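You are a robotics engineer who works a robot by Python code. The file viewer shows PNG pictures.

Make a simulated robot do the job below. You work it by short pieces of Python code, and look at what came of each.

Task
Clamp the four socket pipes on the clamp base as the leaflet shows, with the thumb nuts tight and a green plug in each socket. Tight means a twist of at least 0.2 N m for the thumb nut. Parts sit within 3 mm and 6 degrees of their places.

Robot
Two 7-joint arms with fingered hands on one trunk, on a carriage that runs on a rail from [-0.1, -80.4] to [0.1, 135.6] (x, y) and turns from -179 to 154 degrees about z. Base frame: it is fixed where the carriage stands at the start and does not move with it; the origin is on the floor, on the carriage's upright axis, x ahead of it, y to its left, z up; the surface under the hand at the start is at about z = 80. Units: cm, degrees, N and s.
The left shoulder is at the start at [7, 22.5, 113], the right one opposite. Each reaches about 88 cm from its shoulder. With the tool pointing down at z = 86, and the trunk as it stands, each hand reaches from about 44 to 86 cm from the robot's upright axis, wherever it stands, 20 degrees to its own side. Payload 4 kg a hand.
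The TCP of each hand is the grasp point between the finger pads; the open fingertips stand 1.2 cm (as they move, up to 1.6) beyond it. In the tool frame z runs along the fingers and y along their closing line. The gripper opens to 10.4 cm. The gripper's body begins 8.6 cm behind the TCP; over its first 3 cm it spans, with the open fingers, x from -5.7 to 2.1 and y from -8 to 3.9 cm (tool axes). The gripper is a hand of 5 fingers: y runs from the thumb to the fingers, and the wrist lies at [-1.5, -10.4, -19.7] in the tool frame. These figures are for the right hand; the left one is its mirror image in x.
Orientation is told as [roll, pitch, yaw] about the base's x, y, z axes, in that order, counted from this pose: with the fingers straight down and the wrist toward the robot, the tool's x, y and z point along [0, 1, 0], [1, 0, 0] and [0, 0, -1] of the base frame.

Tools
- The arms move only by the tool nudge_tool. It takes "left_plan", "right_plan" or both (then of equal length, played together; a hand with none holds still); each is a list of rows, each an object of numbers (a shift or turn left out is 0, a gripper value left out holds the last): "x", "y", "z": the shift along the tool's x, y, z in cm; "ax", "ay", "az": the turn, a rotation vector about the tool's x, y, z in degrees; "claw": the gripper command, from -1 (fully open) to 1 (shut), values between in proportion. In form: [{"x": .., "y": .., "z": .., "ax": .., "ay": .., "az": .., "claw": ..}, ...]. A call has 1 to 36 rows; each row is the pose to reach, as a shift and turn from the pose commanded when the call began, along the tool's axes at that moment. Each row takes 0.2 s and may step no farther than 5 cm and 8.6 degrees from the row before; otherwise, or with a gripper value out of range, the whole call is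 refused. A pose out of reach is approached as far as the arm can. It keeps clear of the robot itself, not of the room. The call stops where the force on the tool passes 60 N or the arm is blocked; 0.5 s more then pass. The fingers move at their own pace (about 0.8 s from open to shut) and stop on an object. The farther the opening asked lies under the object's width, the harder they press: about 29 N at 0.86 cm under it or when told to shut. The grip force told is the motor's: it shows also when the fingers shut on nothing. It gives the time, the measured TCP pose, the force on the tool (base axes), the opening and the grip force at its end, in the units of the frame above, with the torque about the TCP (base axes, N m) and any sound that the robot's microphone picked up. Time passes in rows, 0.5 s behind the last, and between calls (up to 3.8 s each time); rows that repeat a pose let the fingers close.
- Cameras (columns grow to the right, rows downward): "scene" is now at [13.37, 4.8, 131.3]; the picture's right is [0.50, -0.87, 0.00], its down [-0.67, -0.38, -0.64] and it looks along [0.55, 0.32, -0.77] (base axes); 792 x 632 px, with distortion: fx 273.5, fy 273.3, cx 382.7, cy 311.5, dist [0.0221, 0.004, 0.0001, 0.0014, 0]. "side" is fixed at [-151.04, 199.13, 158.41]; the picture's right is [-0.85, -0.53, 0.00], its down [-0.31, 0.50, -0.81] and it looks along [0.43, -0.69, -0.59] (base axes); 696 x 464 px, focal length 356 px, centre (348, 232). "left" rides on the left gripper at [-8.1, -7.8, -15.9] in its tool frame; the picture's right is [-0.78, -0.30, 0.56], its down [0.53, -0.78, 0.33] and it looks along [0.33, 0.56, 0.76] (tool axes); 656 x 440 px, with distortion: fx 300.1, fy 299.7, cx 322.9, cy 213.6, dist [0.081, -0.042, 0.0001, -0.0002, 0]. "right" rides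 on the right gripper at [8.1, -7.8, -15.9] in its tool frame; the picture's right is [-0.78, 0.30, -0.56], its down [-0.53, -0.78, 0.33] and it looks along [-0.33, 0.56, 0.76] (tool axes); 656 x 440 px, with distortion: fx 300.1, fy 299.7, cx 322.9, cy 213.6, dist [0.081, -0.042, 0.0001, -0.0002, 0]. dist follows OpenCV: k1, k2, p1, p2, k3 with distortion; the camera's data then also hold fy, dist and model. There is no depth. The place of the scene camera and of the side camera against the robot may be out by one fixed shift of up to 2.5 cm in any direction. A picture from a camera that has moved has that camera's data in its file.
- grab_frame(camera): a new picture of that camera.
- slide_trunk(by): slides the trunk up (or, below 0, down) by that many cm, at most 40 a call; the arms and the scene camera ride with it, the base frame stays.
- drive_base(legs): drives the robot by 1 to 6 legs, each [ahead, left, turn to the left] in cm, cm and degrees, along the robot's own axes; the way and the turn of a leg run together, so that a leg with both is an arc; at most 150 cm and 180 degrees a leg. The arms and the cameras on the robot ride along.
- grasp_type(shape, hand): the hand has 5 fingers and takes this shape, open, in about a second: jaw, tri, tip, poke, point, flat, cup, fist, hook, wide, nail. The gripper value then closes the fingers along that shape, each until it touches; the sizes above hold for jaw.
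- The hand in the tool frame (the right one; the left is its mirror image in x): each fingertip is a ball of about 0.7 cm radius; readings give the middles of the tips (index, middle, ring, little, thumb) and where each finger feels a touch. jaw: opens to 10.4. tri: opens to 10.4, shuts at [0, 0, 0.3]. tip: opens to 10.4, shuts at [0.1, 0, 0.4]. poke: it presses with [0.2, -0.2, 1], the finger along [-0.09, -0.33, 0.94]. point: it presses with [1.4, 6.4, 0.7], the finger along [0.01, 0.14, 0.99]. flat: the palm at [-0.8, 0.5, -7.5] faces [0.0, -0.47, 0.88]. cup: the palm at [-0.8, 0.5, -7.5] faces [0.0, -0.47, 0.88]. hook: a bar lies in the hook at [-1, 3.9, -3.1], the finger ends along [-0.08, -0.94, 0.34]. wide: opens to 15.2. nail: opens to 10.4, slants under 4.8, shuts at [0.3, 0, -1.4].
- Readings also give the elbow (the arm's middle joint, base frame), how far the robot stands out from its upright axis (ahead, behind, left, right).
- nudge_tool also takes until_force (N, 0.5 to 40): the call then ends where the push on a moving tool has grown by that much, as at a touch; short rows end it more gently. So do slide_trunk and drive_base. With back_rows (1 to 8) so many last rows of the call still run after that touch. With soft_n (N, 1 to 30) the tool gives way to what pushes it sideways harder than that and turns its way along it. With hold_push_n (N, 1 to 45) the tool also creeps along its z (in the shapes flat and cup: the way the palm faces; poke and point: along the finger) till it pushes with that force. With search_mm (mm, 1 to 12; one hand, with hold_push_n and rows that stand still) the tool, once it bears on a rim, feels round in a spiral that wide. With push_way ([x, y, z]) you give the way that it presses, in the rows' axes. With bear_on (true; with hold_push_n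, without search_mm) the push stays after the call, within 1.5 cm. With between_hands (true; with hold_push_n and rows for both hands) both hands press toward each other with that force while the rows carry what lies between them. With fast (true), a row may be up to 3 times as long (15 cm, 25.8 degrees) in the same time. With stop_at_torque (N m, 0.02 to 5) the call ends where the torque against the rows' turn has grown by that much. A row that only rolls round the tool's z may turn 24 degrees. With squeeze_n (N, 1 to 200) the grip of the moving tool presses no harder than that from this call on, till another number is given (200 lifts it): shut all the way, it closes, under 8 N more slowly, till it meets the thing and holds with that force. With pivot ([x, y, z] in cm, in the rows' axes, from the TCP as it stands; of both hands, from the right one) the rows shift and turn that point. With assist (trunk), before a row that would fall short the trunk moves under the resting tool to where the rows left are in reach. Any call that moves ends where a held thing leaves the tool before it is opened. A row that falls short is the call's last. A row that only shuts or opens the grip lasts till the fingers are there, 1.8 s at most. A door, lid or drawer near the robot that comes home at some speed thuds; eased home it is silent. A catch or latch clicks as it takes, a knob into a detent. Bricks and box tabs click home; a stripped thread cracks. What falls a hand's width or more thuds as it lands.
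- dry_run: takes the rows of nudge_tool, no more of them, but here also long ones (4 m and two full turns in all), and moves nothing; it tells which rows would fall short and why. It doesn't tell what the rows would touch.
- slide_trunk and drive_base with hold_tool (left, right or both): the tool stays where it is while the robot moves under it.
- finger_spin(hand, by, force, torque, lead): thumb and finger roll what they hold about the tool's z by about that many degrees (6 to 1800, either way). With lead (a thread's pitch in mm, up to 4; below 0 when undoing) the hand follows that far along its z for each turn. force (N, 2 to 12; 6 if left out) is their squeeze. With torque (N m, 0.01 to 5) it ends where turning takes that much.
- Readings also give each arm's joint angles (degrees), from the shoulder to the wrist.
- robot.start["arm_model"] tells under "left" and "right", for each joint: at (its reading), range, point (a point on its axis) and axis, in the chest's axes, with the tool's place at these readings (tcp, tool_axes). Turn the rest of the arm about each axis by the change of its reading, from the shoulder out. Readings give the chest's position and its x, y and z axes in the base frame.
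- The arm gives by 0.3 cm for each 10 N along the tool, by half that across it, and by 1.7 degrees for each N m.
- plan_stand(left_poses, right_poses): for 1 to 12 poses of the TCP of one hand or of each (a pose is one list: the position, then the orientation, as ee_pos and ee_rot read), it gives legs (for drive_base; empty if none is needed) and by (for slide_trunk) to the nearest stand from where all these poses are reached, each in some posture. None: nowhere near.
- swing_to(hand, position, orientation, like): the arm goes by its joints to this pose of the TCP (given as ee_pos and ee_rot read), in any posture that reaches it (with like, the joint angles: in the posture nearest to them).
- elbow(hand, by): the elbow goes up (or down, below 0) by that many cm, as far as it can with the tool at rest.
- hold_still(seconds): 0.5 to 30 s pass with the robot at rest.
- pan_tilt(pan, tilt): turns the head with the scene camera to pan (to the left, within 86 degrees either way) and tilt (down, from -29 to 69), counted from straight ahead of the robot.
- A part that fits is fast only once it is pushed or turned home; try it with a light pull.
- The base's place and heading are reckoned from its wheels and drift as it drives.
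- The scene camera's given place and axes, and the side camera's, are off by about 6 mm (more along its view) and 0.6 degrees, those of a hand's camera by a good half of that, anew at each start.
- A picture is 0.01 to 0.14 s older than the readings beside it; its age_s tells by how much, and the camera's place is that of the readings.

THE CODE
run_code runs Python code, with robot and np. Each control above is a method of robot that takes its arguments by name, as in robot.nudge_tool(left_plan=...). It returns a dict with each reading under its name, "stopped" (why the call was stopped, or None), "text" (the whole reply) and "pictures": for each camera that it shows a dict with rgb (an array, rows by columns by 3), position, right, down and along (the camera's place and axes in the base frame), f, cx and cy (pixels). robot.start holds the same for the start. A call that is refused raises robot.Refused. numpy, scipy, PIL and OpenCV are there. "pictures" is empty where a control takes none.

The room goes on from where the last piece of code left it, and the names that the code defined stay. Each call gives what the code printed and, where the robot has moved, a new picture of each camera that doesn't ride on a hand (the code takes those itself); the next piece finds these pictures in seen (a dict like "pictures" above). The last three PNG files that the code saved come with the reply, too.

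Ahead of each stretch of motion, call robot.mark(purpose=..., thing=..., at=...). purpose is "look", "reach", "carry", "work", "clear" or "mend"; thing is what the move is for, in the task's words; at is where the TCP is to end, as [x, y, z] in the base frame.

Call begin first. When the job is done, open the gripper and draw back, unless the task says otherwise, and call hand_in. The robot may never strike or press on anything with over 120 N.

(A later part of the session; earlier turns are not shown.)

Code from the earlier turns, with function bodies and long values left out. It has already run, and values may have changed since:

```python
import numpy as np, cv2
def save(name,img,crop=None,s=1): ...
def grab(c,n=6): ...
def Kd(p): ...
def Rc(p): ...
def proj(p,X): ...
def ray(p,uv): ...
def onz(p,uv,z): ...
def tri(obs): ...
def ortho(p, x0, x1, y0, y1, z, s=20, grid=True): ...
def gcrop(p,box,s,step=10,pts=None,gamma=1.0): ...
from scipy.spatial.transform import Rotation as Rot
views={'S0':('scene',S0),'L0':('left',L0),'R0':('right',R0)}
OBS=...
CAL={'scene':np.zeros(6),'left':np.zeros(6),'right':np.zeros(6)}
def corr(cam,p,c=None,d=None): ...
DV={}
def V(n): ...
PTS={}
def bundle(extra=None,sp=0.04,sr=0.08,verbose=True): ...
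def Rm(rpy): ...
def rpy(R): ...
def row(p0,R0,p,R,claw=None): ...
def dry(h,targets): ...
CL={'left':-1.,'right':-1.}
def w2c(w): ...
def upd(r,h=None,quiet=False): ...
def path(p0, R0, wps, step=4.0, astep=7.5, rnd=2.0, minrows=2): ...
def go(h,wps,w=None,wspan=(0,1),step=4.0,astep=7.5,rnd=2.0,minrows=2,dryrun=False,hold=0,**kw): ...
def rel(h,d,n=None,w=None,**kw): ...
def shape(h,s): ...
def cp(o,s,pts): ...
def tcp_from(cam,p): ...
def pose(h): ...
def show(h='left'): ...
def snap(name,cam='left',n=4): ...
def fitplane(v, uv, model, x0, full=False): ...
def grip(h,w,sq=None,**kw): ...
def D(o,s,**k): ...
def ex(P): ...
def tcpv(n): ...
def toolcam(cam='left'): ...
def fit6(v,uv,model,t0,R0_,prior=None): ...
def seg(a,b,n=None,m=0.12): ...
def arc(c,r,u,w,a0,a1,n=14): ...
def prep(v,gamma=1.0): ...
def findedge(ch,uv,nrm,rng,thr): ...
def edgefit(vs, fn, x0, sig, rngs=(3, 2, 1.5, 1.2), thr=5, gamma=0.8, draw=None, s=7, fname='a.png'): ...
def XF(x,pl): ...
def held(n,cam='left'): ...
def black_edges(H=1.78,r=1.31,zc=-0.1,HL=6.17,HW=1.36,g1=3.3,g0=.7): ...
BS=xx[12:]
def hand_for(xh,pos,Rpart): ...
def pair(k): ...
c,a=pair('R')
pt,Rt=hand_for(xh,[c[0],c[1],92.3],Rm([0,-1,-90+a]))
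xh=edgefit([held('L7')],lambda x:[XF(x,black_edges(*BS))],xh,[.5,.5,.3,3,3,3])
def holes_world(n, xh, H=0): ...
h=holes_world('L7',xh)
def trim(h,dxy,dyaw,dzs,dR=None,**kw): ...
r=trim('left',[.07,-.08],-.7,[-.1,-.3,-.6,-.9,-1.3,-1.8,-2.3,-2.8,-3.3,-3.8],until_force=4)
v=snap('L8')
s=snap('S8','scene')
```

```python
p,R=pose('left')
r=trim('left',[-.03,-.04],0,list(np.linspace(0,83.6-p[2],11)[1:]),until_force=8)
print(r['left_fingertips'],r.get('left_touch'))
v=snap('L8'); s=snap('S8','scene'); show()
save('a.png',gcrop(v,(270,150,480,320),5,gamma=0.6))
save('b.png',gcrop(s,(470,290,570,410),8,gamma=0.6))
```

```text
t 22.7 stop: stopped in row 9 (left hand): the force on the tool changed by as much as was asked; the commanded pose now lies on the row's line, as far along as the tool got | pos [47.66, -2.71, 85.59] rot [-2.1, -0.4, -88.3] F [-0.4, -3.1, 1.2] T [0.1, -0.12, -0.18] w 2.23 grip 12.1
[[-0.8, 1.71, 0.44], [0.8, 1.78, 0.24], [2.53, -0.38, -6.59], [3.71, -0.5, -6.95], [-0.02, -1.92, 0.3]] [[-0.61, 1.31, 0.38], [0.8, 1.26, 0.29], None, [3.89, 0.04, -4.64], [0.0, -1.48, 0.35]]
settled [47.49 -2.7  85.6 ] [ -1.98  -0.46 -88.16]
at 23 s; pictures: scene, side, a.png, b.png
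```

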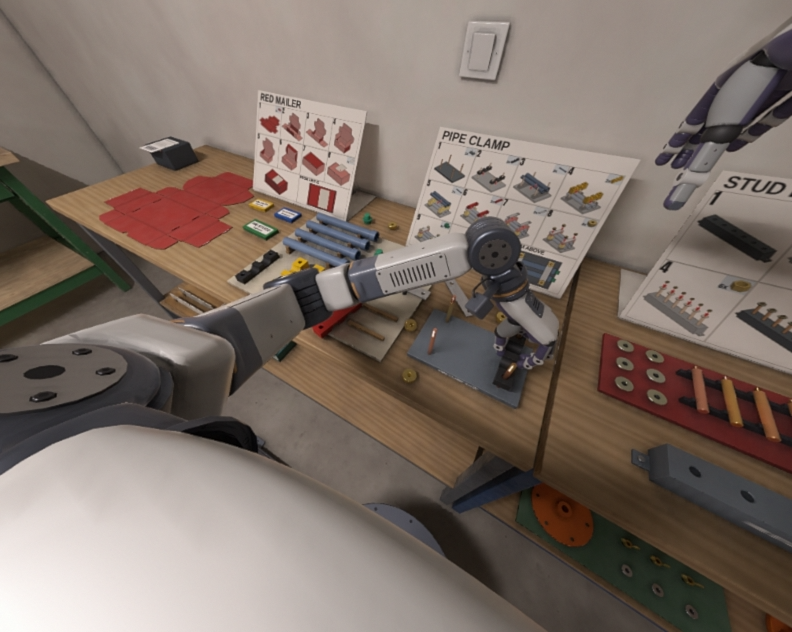

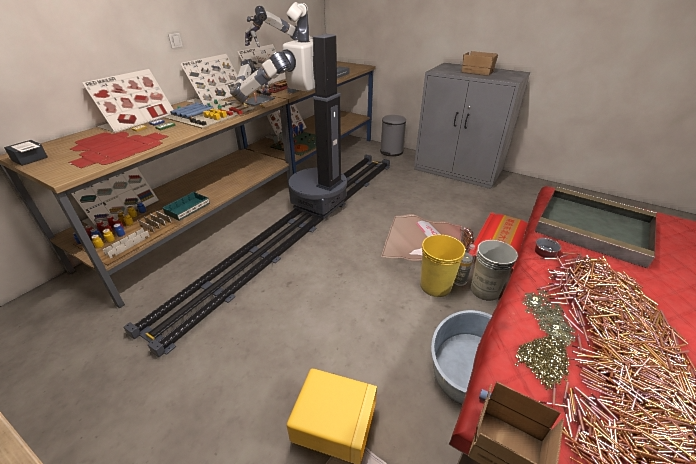

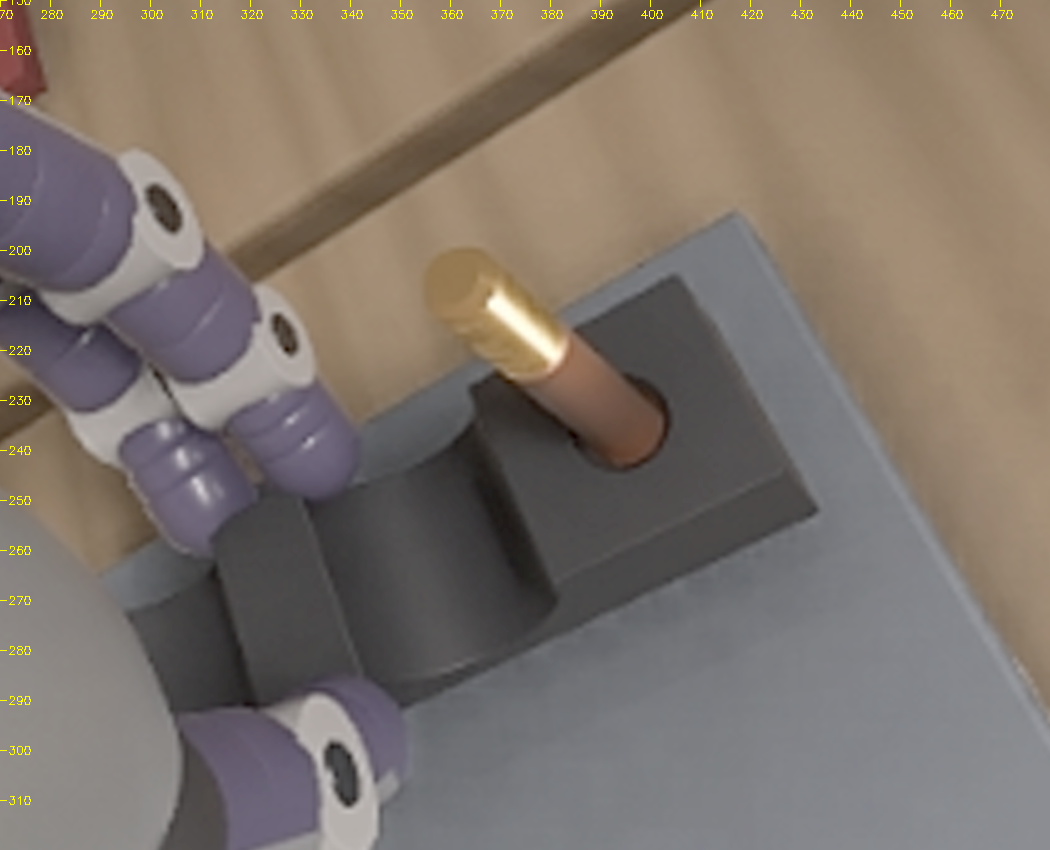

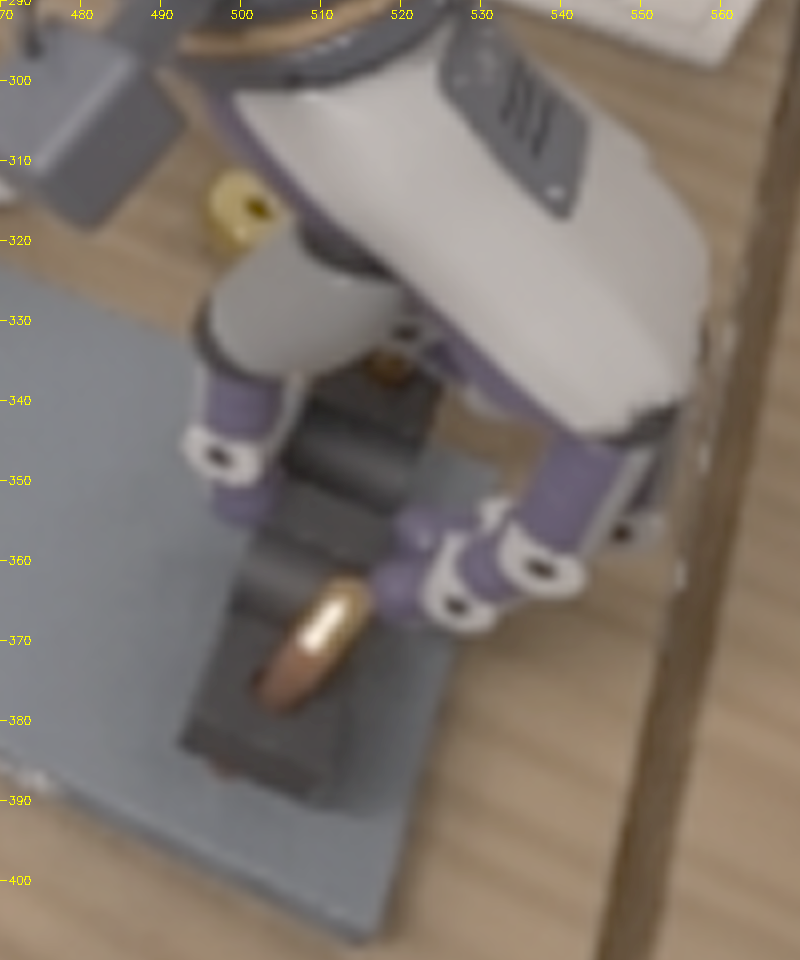

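```python
robot.mark(purpose='clear',thing='black saddle',at=[47.5,-2.7,93])
p,R=pose('left')
rows=[row(p,R,p+[0,0,dz],R,w2c(w)) for dz,w in [(0.2,4.0),(0.5,5.4),(0.8,5.4),(2,5.4),(4,5.4),(6.5,5.4)]]
r=upd(robot.nudge_tool(left_plan=rows),'left'); CL['left']=w2c(5.4)
v=snap('L9')
robot.mark(purpose='reach',thing='black saddle',at=[44.33,61.2,82.7])
r=go('left',[[47.3,1,95.5,0,0,-89],[44.5,52,94,0,0,-90],[44.33,61.2,90,0,0,-89.9],[44.33,61.2,87,0,0,-89.9]],rnd=2,hold=1)
v=snap('L10'); s=snap('S10','scene',8); show()
save('a.png',gcrop(V('L9'),(270,150,560,380),5,gamma=0.6,pts=proj(V('L9'),[PTS['tNR'],PTS['bNR']])))
save('b.png',gcrop(s,(400,290,570,410),8,gamma=0.6,pts=proj(s,[PTS[k] for k in ['bNR','bNL','bFR','bFL','tNR','tFR','tNL']])))
save('c.png',gcrop(v,(200,100,560,400),4,gamma=0.7,pts=proj(v,[PTS['b1n'],PTS['b1f'],PTS['matNL']])))
```

```text
t 24.3 stop: None | pos [47.71, -2.52, 92.12] rot [-2.5, -0.6, -87.9] F [-0.2, 0.1, 0.5] T [0.0, 0.02, -0.02] w 5.43 grip 0.0
t 28.5 stop: None | pos [44.09, 61.05, 86.62] rot [-0.4, -0.4, -90.1] F [0.5, -0.6, 0.6] T [0.0, -0.03, 0.01] w 5.43 grip 0.0
settled [44.13 61.09 86.76] [ -0.44  -0.49 -90.12]
at 29 s; pictures: scene, side, a.png, b.png, c.png
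```

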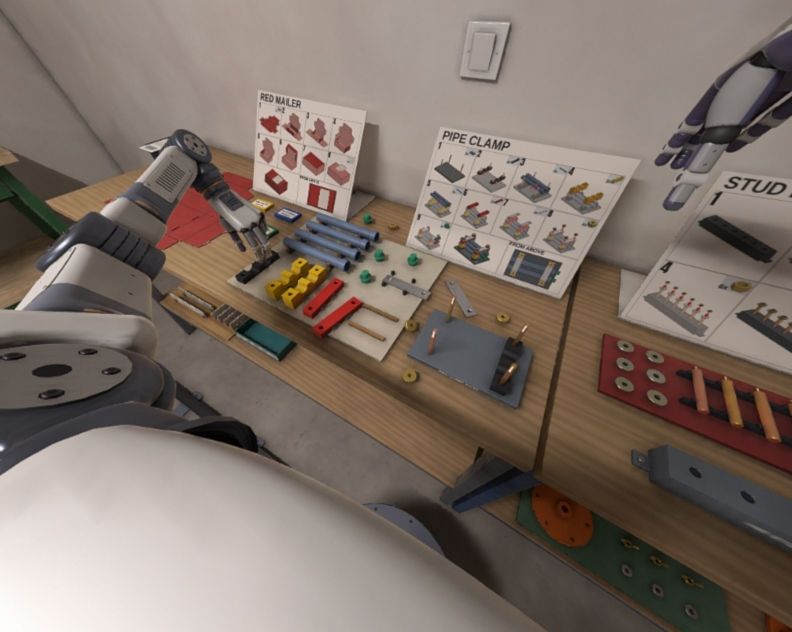

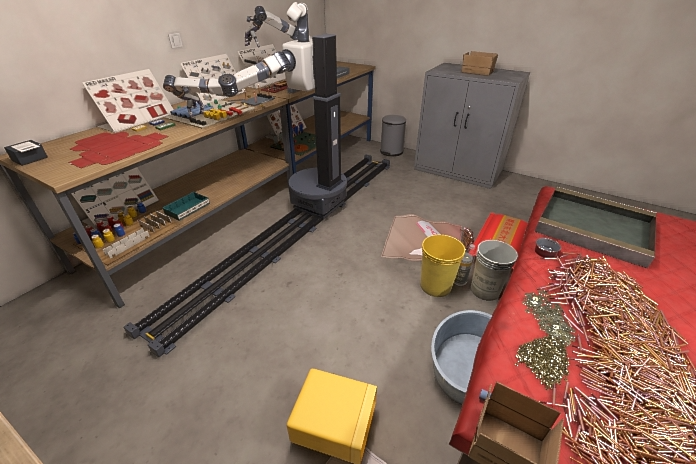

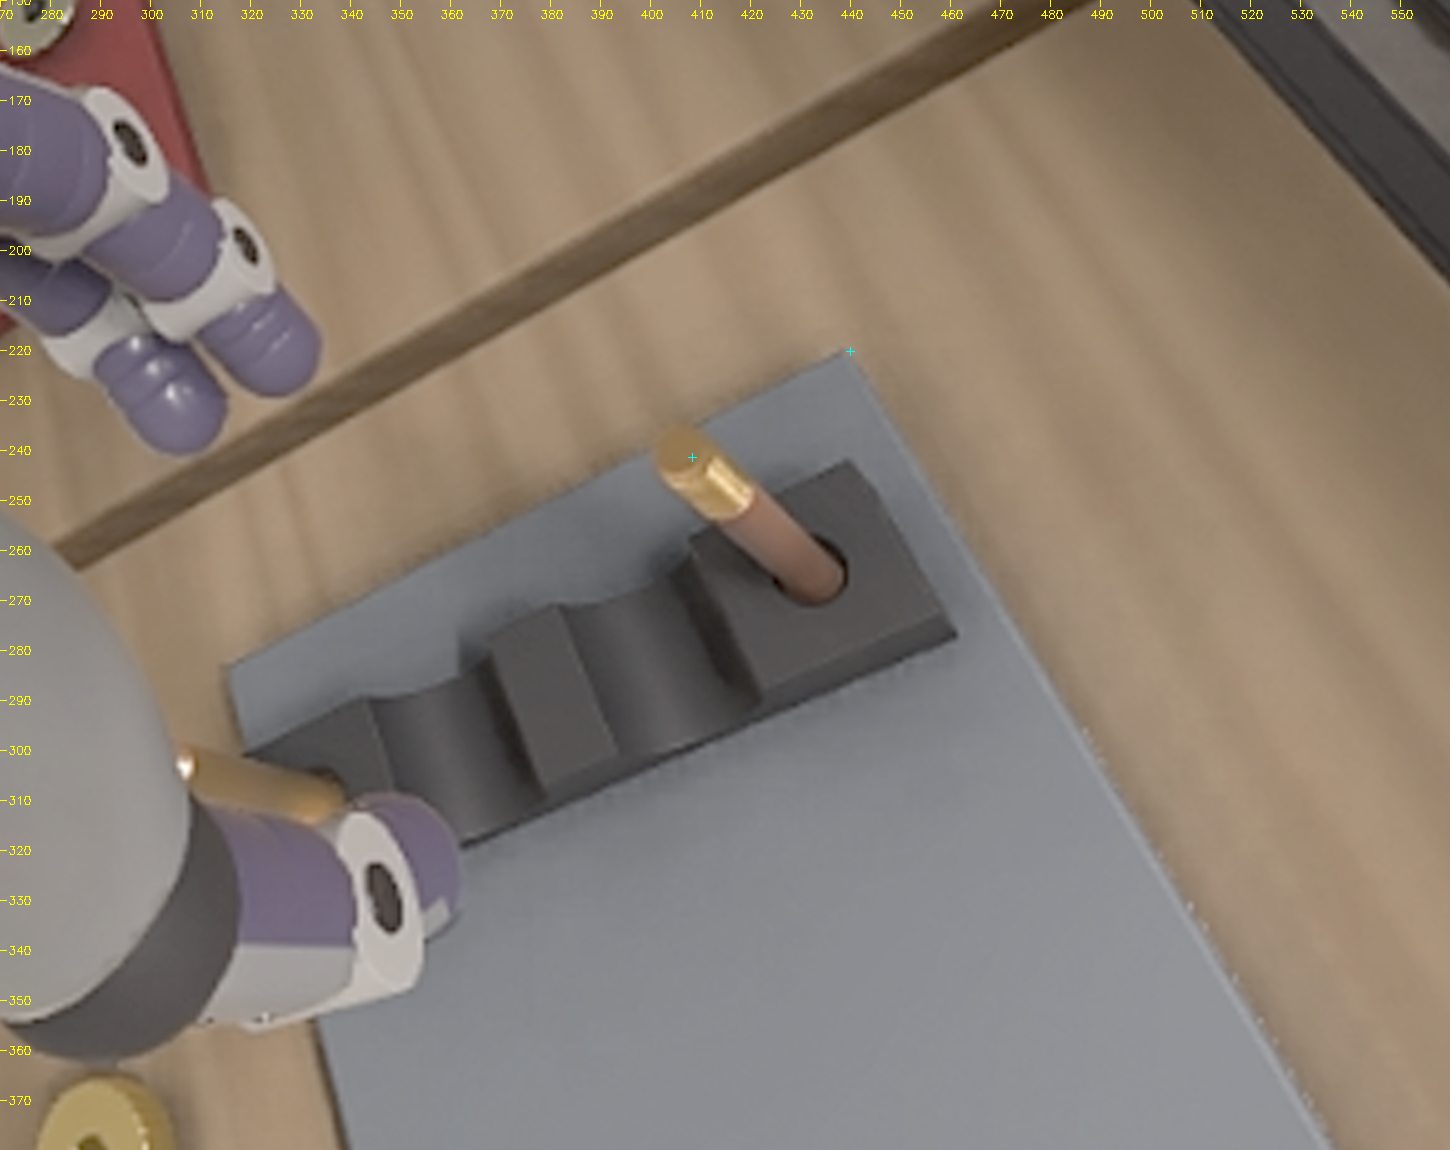

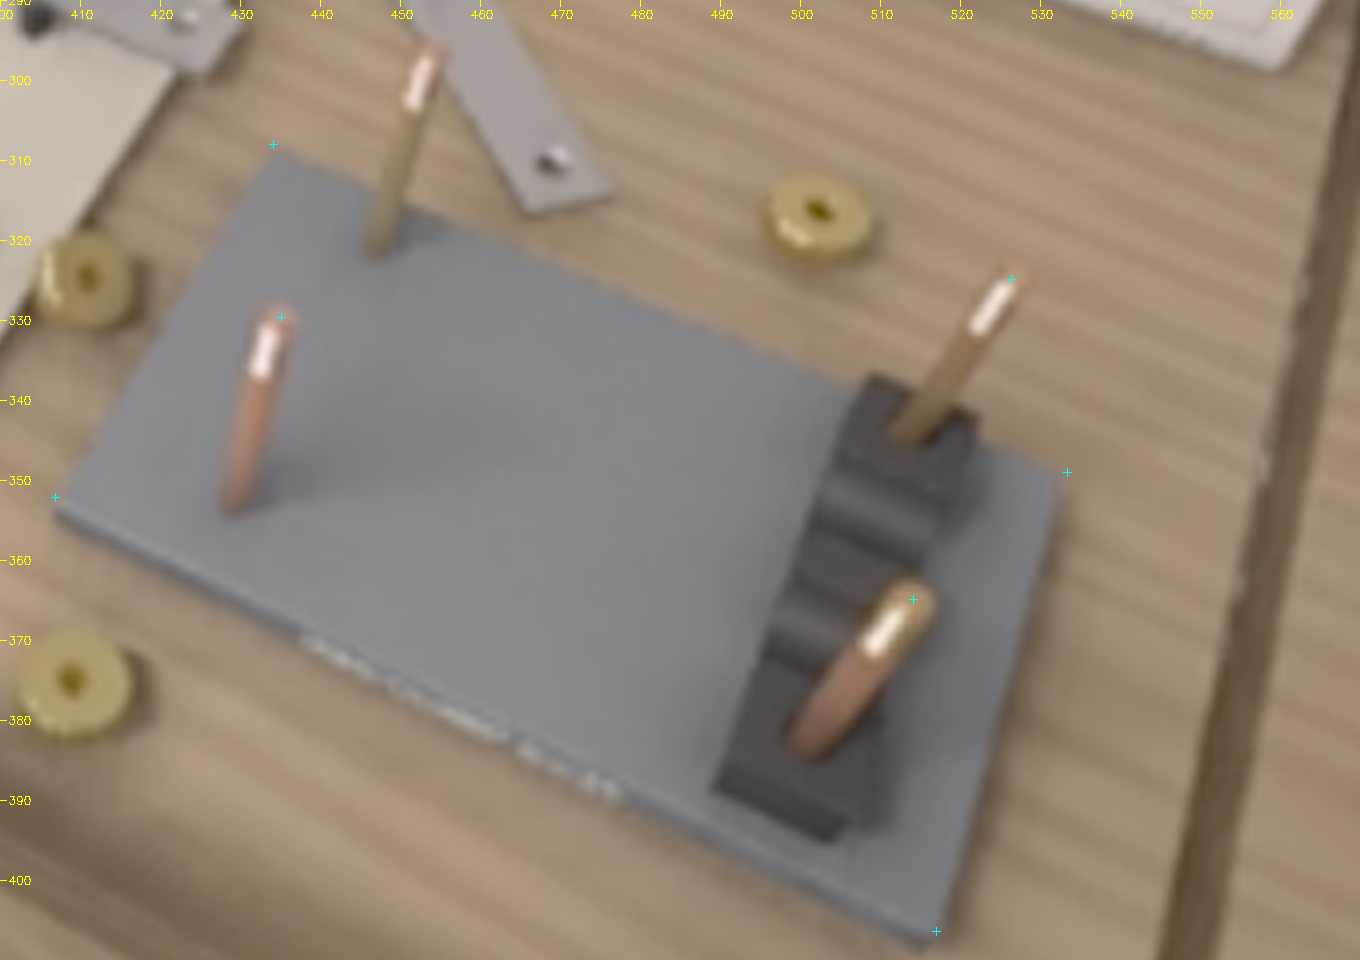

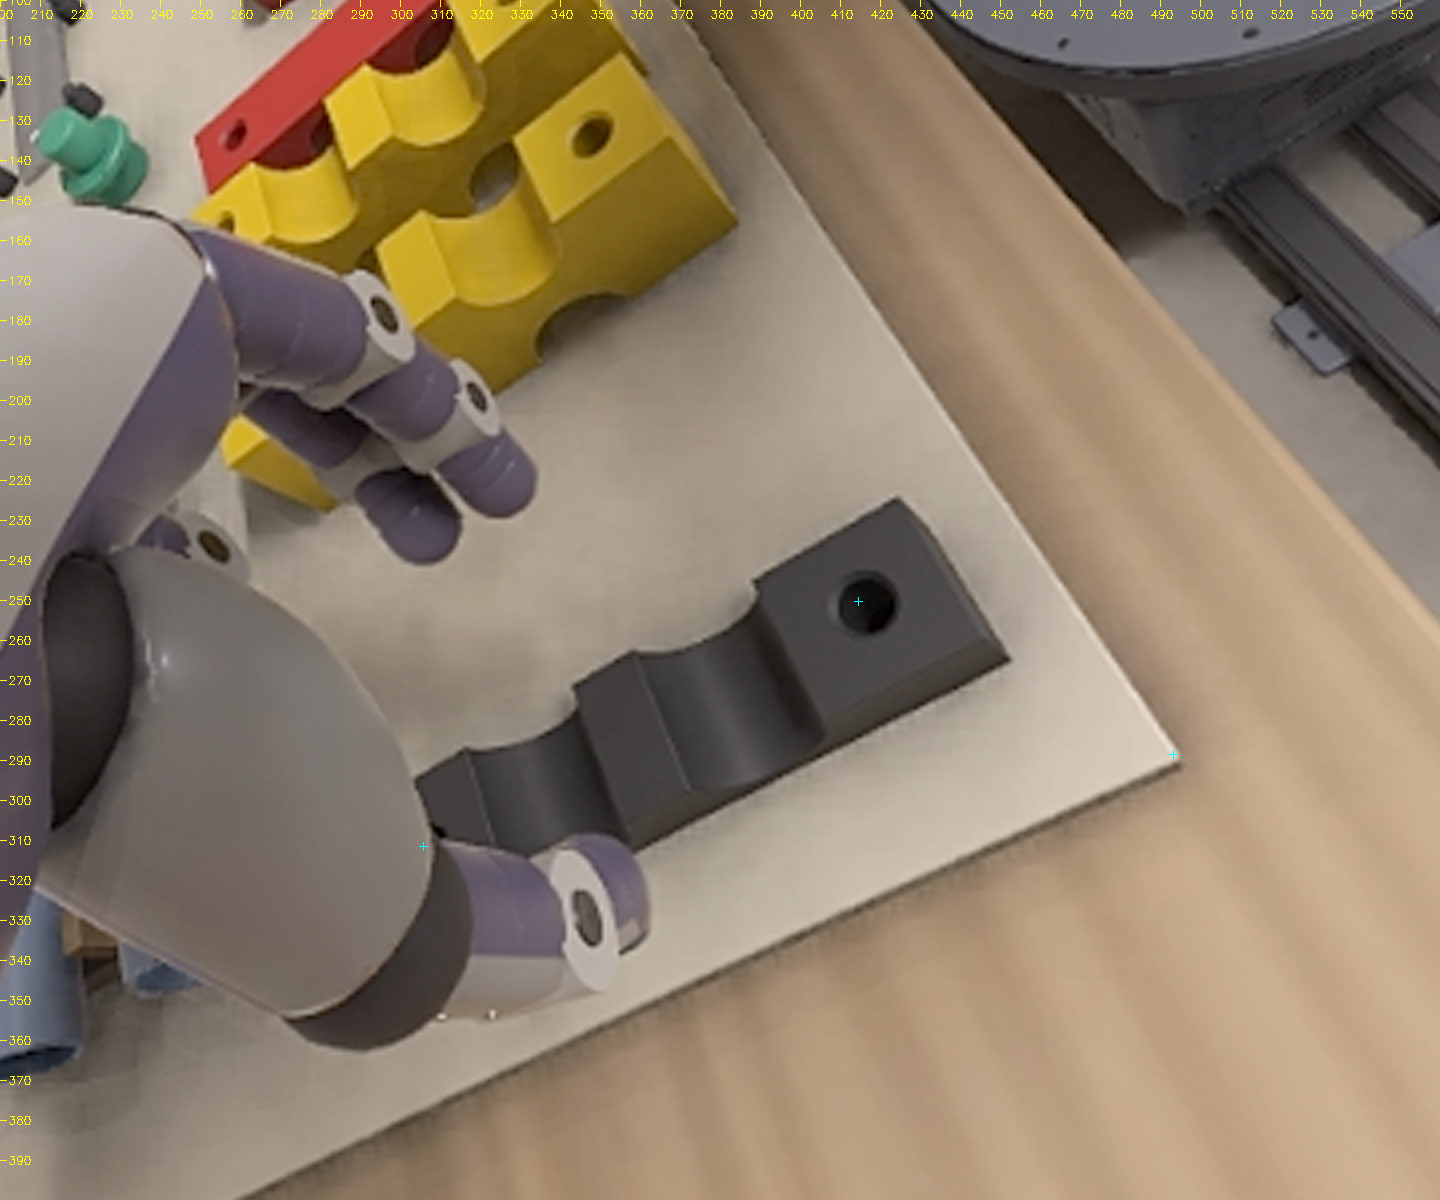

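```python
OBS['L9']=D((270,150),5,bNR=(847,349),bFR=(226,667),tNR=(682,454))
OBS['L10']=D((200,100),4,b1n=(863,602),matNL=(1180,760),y1n=(591,135),r1f=(233,135))
OBS['S10']=D((400,290),8,bNR=(930,937),bFR=(1060,478),bNL=(56,508),bFL=(278,150),nutB=(818,211),nutN=(72,681),sB2=(553,160),tNR=(910,598),tNL=(279,321),gNL=(233,503),gFL=(378,246))
bundle(ex,sp=0.08,sr=0.12,verbose=False); print(CAL,{k:PTS[k] for k in ['b1n','b1f','bNR','bFR','bNL','bFL','tNR','tFR','tNL','gNL','gFL']},DV['L10'])
c=(PTS['b1n']+PTS['b1f'])/2
r=go('left',[[c[0],c[1],85.5,0,0,-89.9],[c[0],c[1],82.65,0,0,-89.9]],step=0.8,rnd=0.4,until_force=6)
if r['stopped'] is None:
    r=grip('left',0,12)
    v=snap('L11')
    xh=edgefit([held('L11')],lambda x:[XF(x,black_edges(*BS))],[0,-.16,-.07,0,0,0],[.5,.5,.3,3,3,3],draw=True)
```

```text
{'scene': array([-0.46, -0.29, -1.29, -0.12,  0.39,  0.4 ]), 'left': array([-0.16,  0.09,  0.13,  0.01, -0.06,  0.01]), 'right': array([ 0.29, -0.  ,  0.08,  0.06, -0.11,  0.28])} {'b1n': array([39.52, 61.24, 82.82]), 'b1f': array([49.16, 61.27, 82.82]), 'bNR': array([40.8 , -6.61, 81.74]), 'bFR': array([54.61, -6.65, 81.77]), 'bNL': array([40.82, 15.18, 81.74]), 'bFL': array([54.64, 15.15, 81.75]), 'tNR': array([42.98, -2.77, 89.8 ]), 'tFR': array([52.51, -2.72, 89.75]), 'tNL': array([43.03, 11.2 , 89.8 ]), 'gNL': array([43.01, 11.19, 81.75]), 'gFL': array([52.64, 11.24, 81.76])} [ 0.01 -0.03  0.01 -0.04  0.01  0.03]
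t 30.7 stop: None | pos [44.47, 61.19, 82.57] rot [0.3, 0.1, -89.6] F [0.3, -0.3, -0.4] T [0.0, -0.02, -0.03] w 5.43 grip 0.1
t 32.4 stop: None | pos [44.47, 61.2, 82.61] rot [0.3, 0.1, -89.6] F [0.1, -0.3, 1.3] T [-0.07, 0.03, 0.02] w 2.21 grip 8.9
[[-0.88, 1.56, 0.35], [0.79, 1.61, 0.42], [2.53, -0.68, -5.62], [3.58, -0.75, -6.17], [0.04, -2.28, 0.32]] [[-0.89, 0.98, 0.39], [0.61, 1.1, 0.58], None, None, [-0.03, -1.8, 0.27]]
fit [-0.24 -0.29 -0.36  0.66 -0.34  2.11] sd [0.01 0.01 0.02 0.32 0.24 0.12] n 125 med px 0.09
at 32 s; pictures: scene, side, a.png
```

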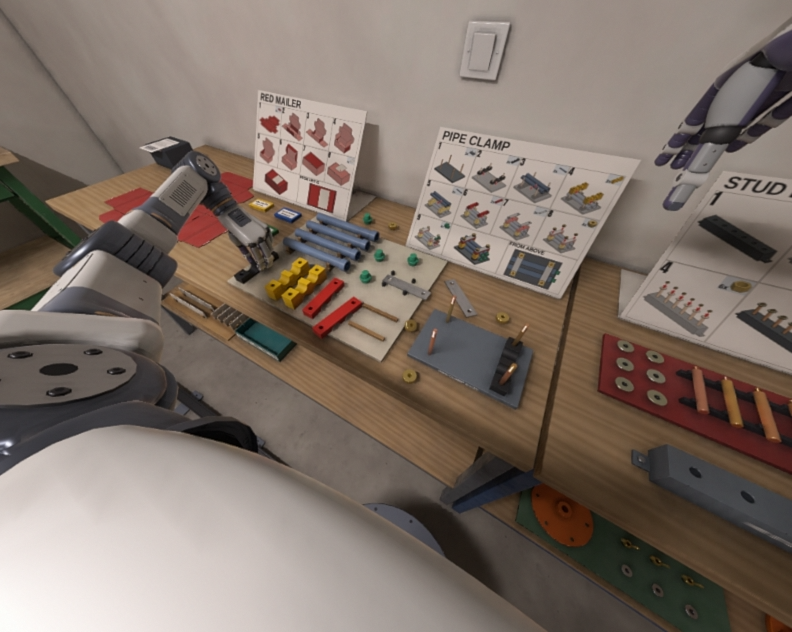

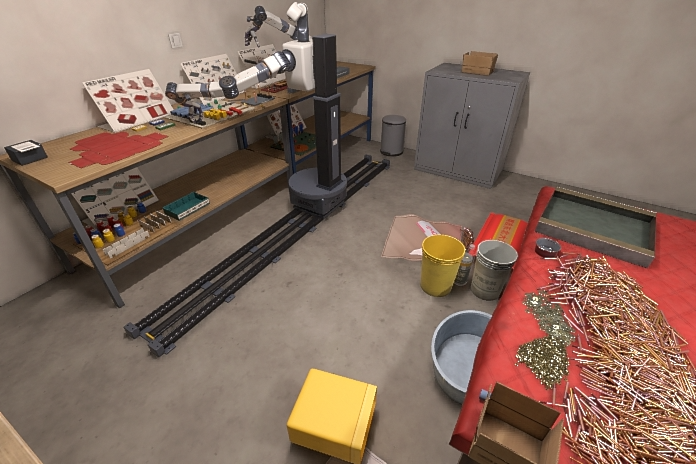

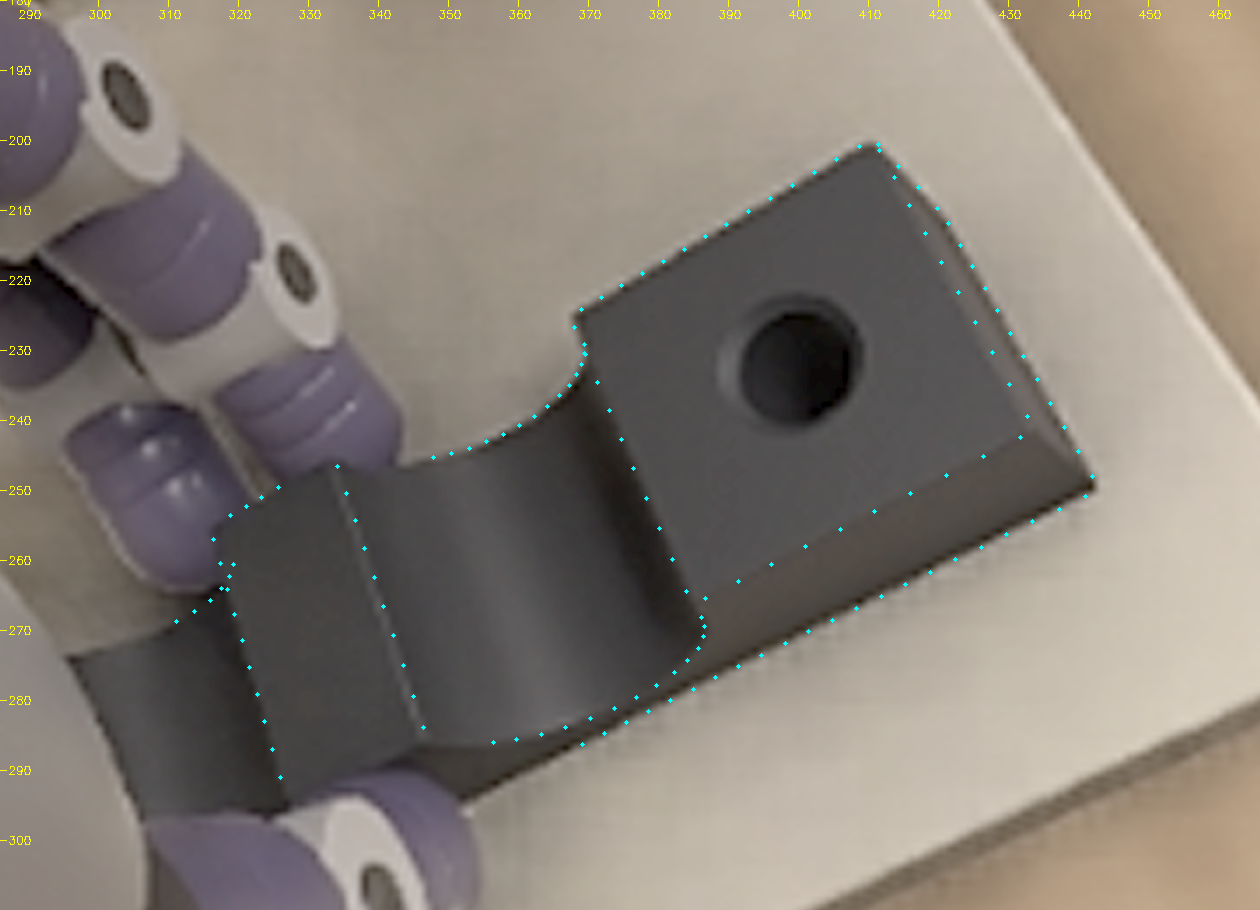

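```python
c,a=pair('L'); print(c,a)
robot.mark(purpose='carry',thing='black saddle',at=[c[0],c[1],85.8])
pt,Rt=hand_for([-.2,-.1,-.3,0,.5,2.3],[c[0],c[1],92.5],Rm([0,0,-90+a])); print(pt,rpy(Rt))
p,R=pose('left')
r=go('left',[(p+[0,0,5],R),(p+[.5,-8,11],R),(pt+[0,6,3],Rt),(pt+[0,0,2],Rt),(pt,Rt)],step=3.6,rnd=2,hold=1)
v=snap('L12',n=6); show()
xh=edgefit([held('L12')],lambda x:[XF(x,black_edges(*BS))],[-.2,-.1,-.3,0,.5,2.3],[.5,.5,.3,3,3,3],rngs=(4,3,2,1.5,1.2),draw=True,fname='c.png')
print(holes_world('L12',xh,1.75),PTS['tNL'],PTS['gFL'])
save('a.png',gcrop(v,(270,150,500,320),6,gamma=0.6,pts=proj(v,[PTS['gNL'],PTS['bNL'],PTS['bNR'],PTS['tNR']])))
s=snap('S12','scene',8)
save('b.png',gcrop(s,(400,265,490,375),10,gamma=0.6))
```

```text
[47.83 11.22] 0.2883321943290083
[48.03 11.13 92.2 ] [ -0.5    0.01 -87.41]
t 36.4 stop: None | pos [47.84, 10.79, 92.41] rot [-0.5, 0.0, -87.7] F [-0.1, -0.8, -0.5] T [-0.03, 0.0, -0.03] w 1.79 grip 12.3
settled [47.87 10.85 92.5 ] [ -0.5    0.01 -87.75]
fit [-0.25 -0.19 -0.29  3.94 -2.47  5.83] sd [0.01 0.01 0.02 0.34 0.23 0.12] n 122 med px 0.07
[[42.75 11.44 91.32]
 [52.3  10.85 90.79]] [43.03 11.2  89.8 ] [52.64 11.24 81.76]
at 36 s; pictures: scene, side, c.png, a.png, b.png
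```

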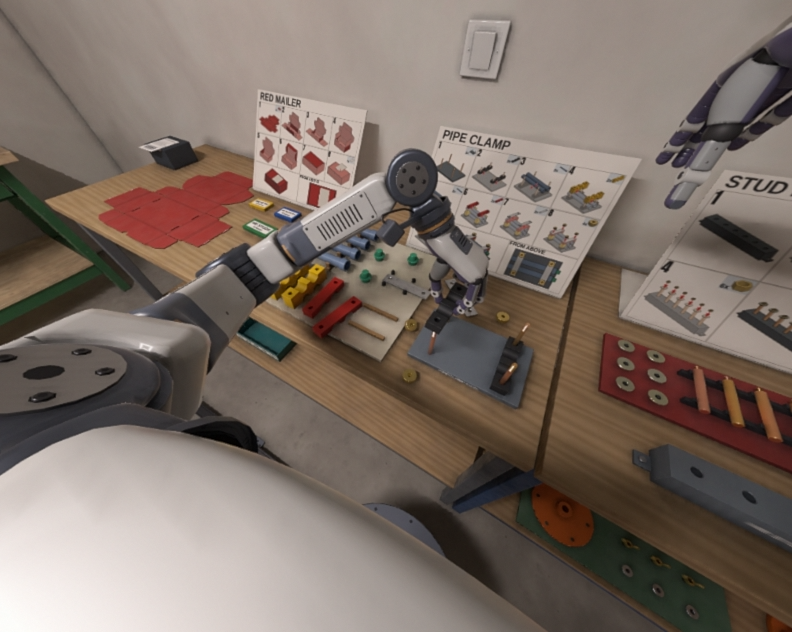

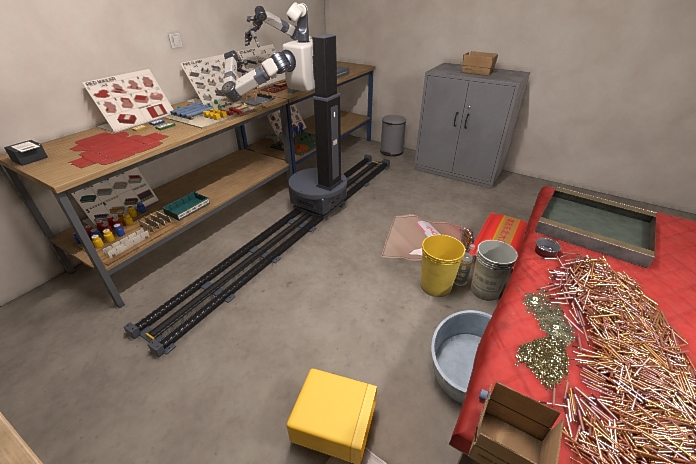

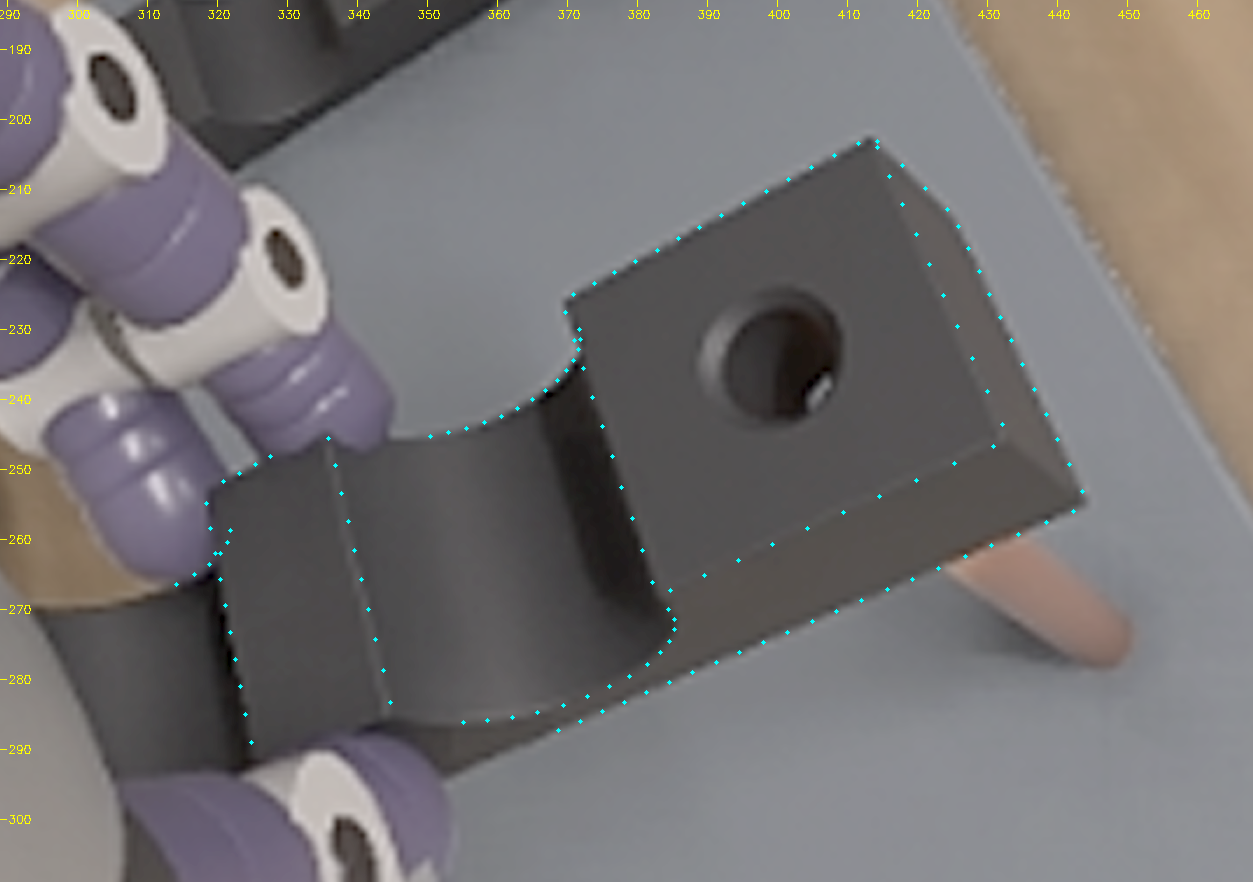

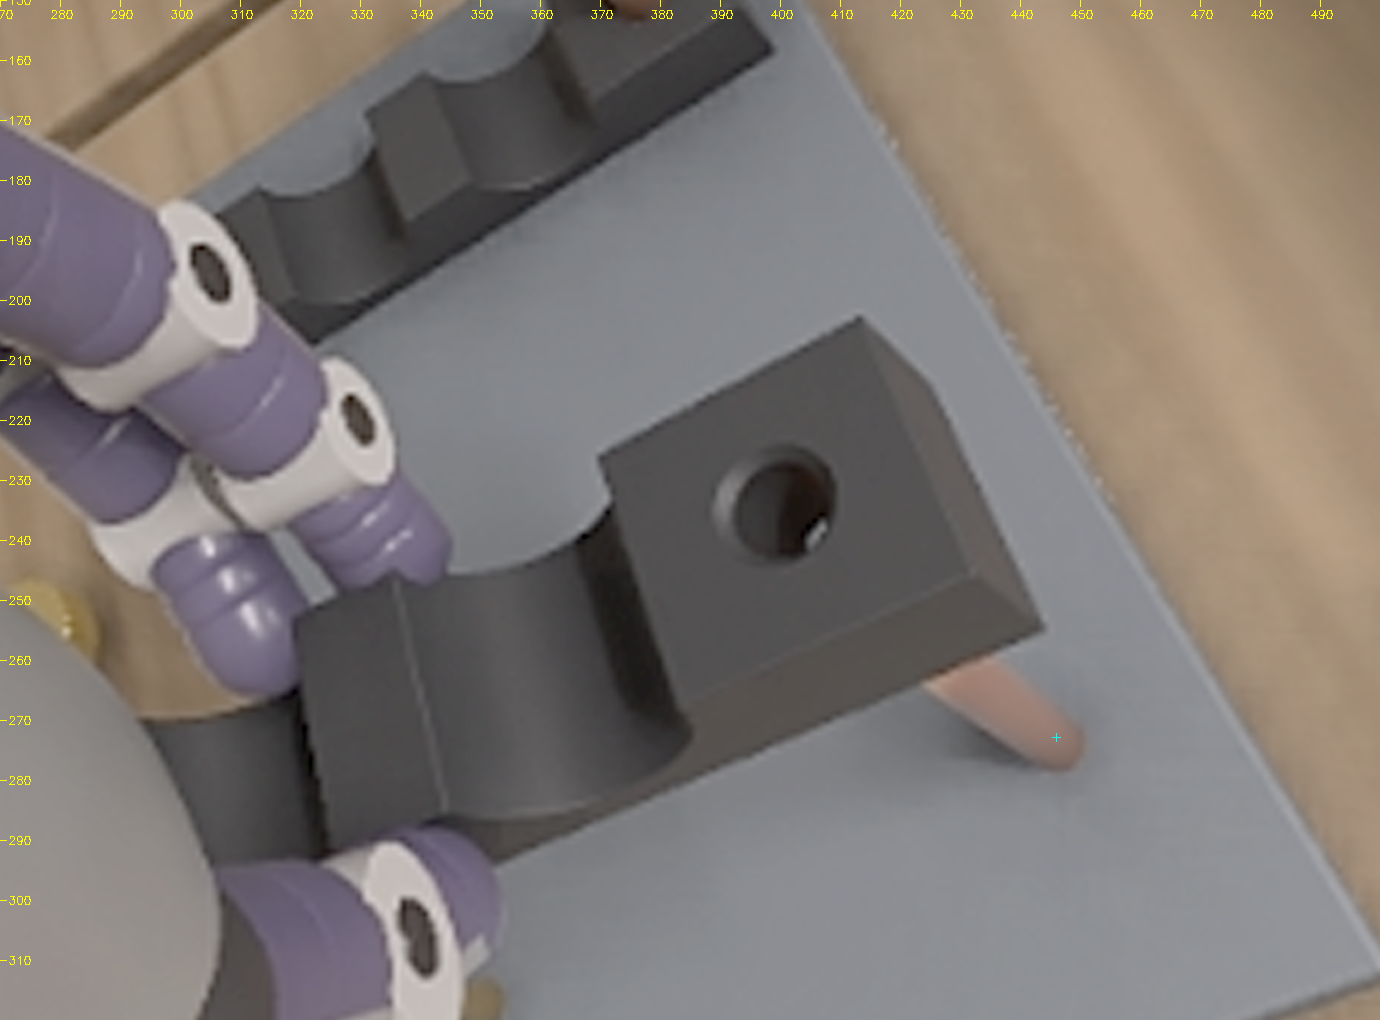

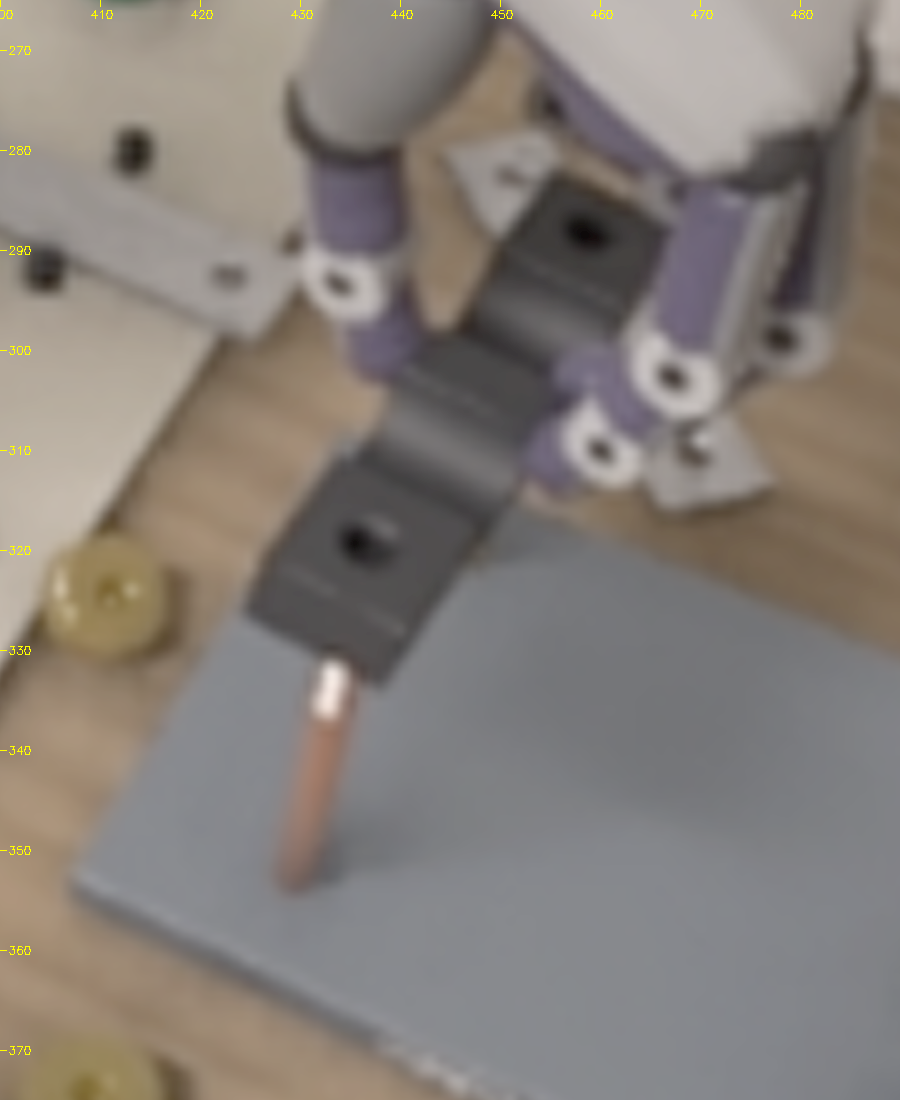

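```python
def world_of(n,xh):
    v=V(n); t=toolcam(views[n][0]); A=Rc(v).T@Rc(t)
    return A@(xh[:3]-t['position'])+v['position'],A@Rot.from_rotvec(np.radians(xh[3:6])).as_matrix()
def correct(h,n,xh,pos,Rpart):
    # hand pose that brings the held part (seen in view n) to pos,Rpart
    pw,Rw=world_of(n,xh); p,R=tcpv(n); dR=Rpart@Rw.T
    return np.array(pos)+dR@(p-pw),dR@R
pt,Rt=correct('left','L12',xh,[c[0],c[1],92.0],Rm([0,0,-90+a])); print(pt,rpy(Rt))
r=go('left',[(pt,Rt)],step=0.8,astep=2,minrows=3,hold=1)
v=snap('L13',n=6); show()
xh=edgefit([held('L13')],lambda x:[XF(x,black_edges(*BS))],xh,[.5,.5,.3,3,3,3],rngs=(4,3,2,1.5,1.2),draw=True,fname='c.png')
h=holes_world('L13',xh); print(h,holes_world('L13',xh,1.75),PTS['tNL'],PTS['gFL'])
s=snap('S13','scene',8)
save('b.png',gcrop(s,(400,265,490,375),10,gamma=0.6,pts=proj(s,np.vstack([h,PTS['gNL']]))))
```

```text
[48.11 11.04 91.73] [  2.27  -4.06 -83.96]
t 37.7 stop: None | pos [48.05, 11.19, 91.4] rot [1.8, -3.9, -83.8] F [-0.5, -0.3, -1.1] T [-0.01, 0.0, 0.02] w 1.79 grip 11.9
settled [48.01 11.29 91.48] [  1.9   -3.91 -83.82]
fit [-0.25 -0.19 -0.29  3.86 -2.54  5.85] sd [0.01 0.01 0.02 0.3  0.22 0.11] n 129 med px 0.07
[[42.94 11.44 91.79]
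 [52.52 11.5  91.71]] [[42.93 11.44 90.04]
 [52.51 11.5  89.96]] [43.03 11.2  89.8 ] [52.64 11.24 81.76]
at 38 s; pictures: scene, side, c.png, b.png
```

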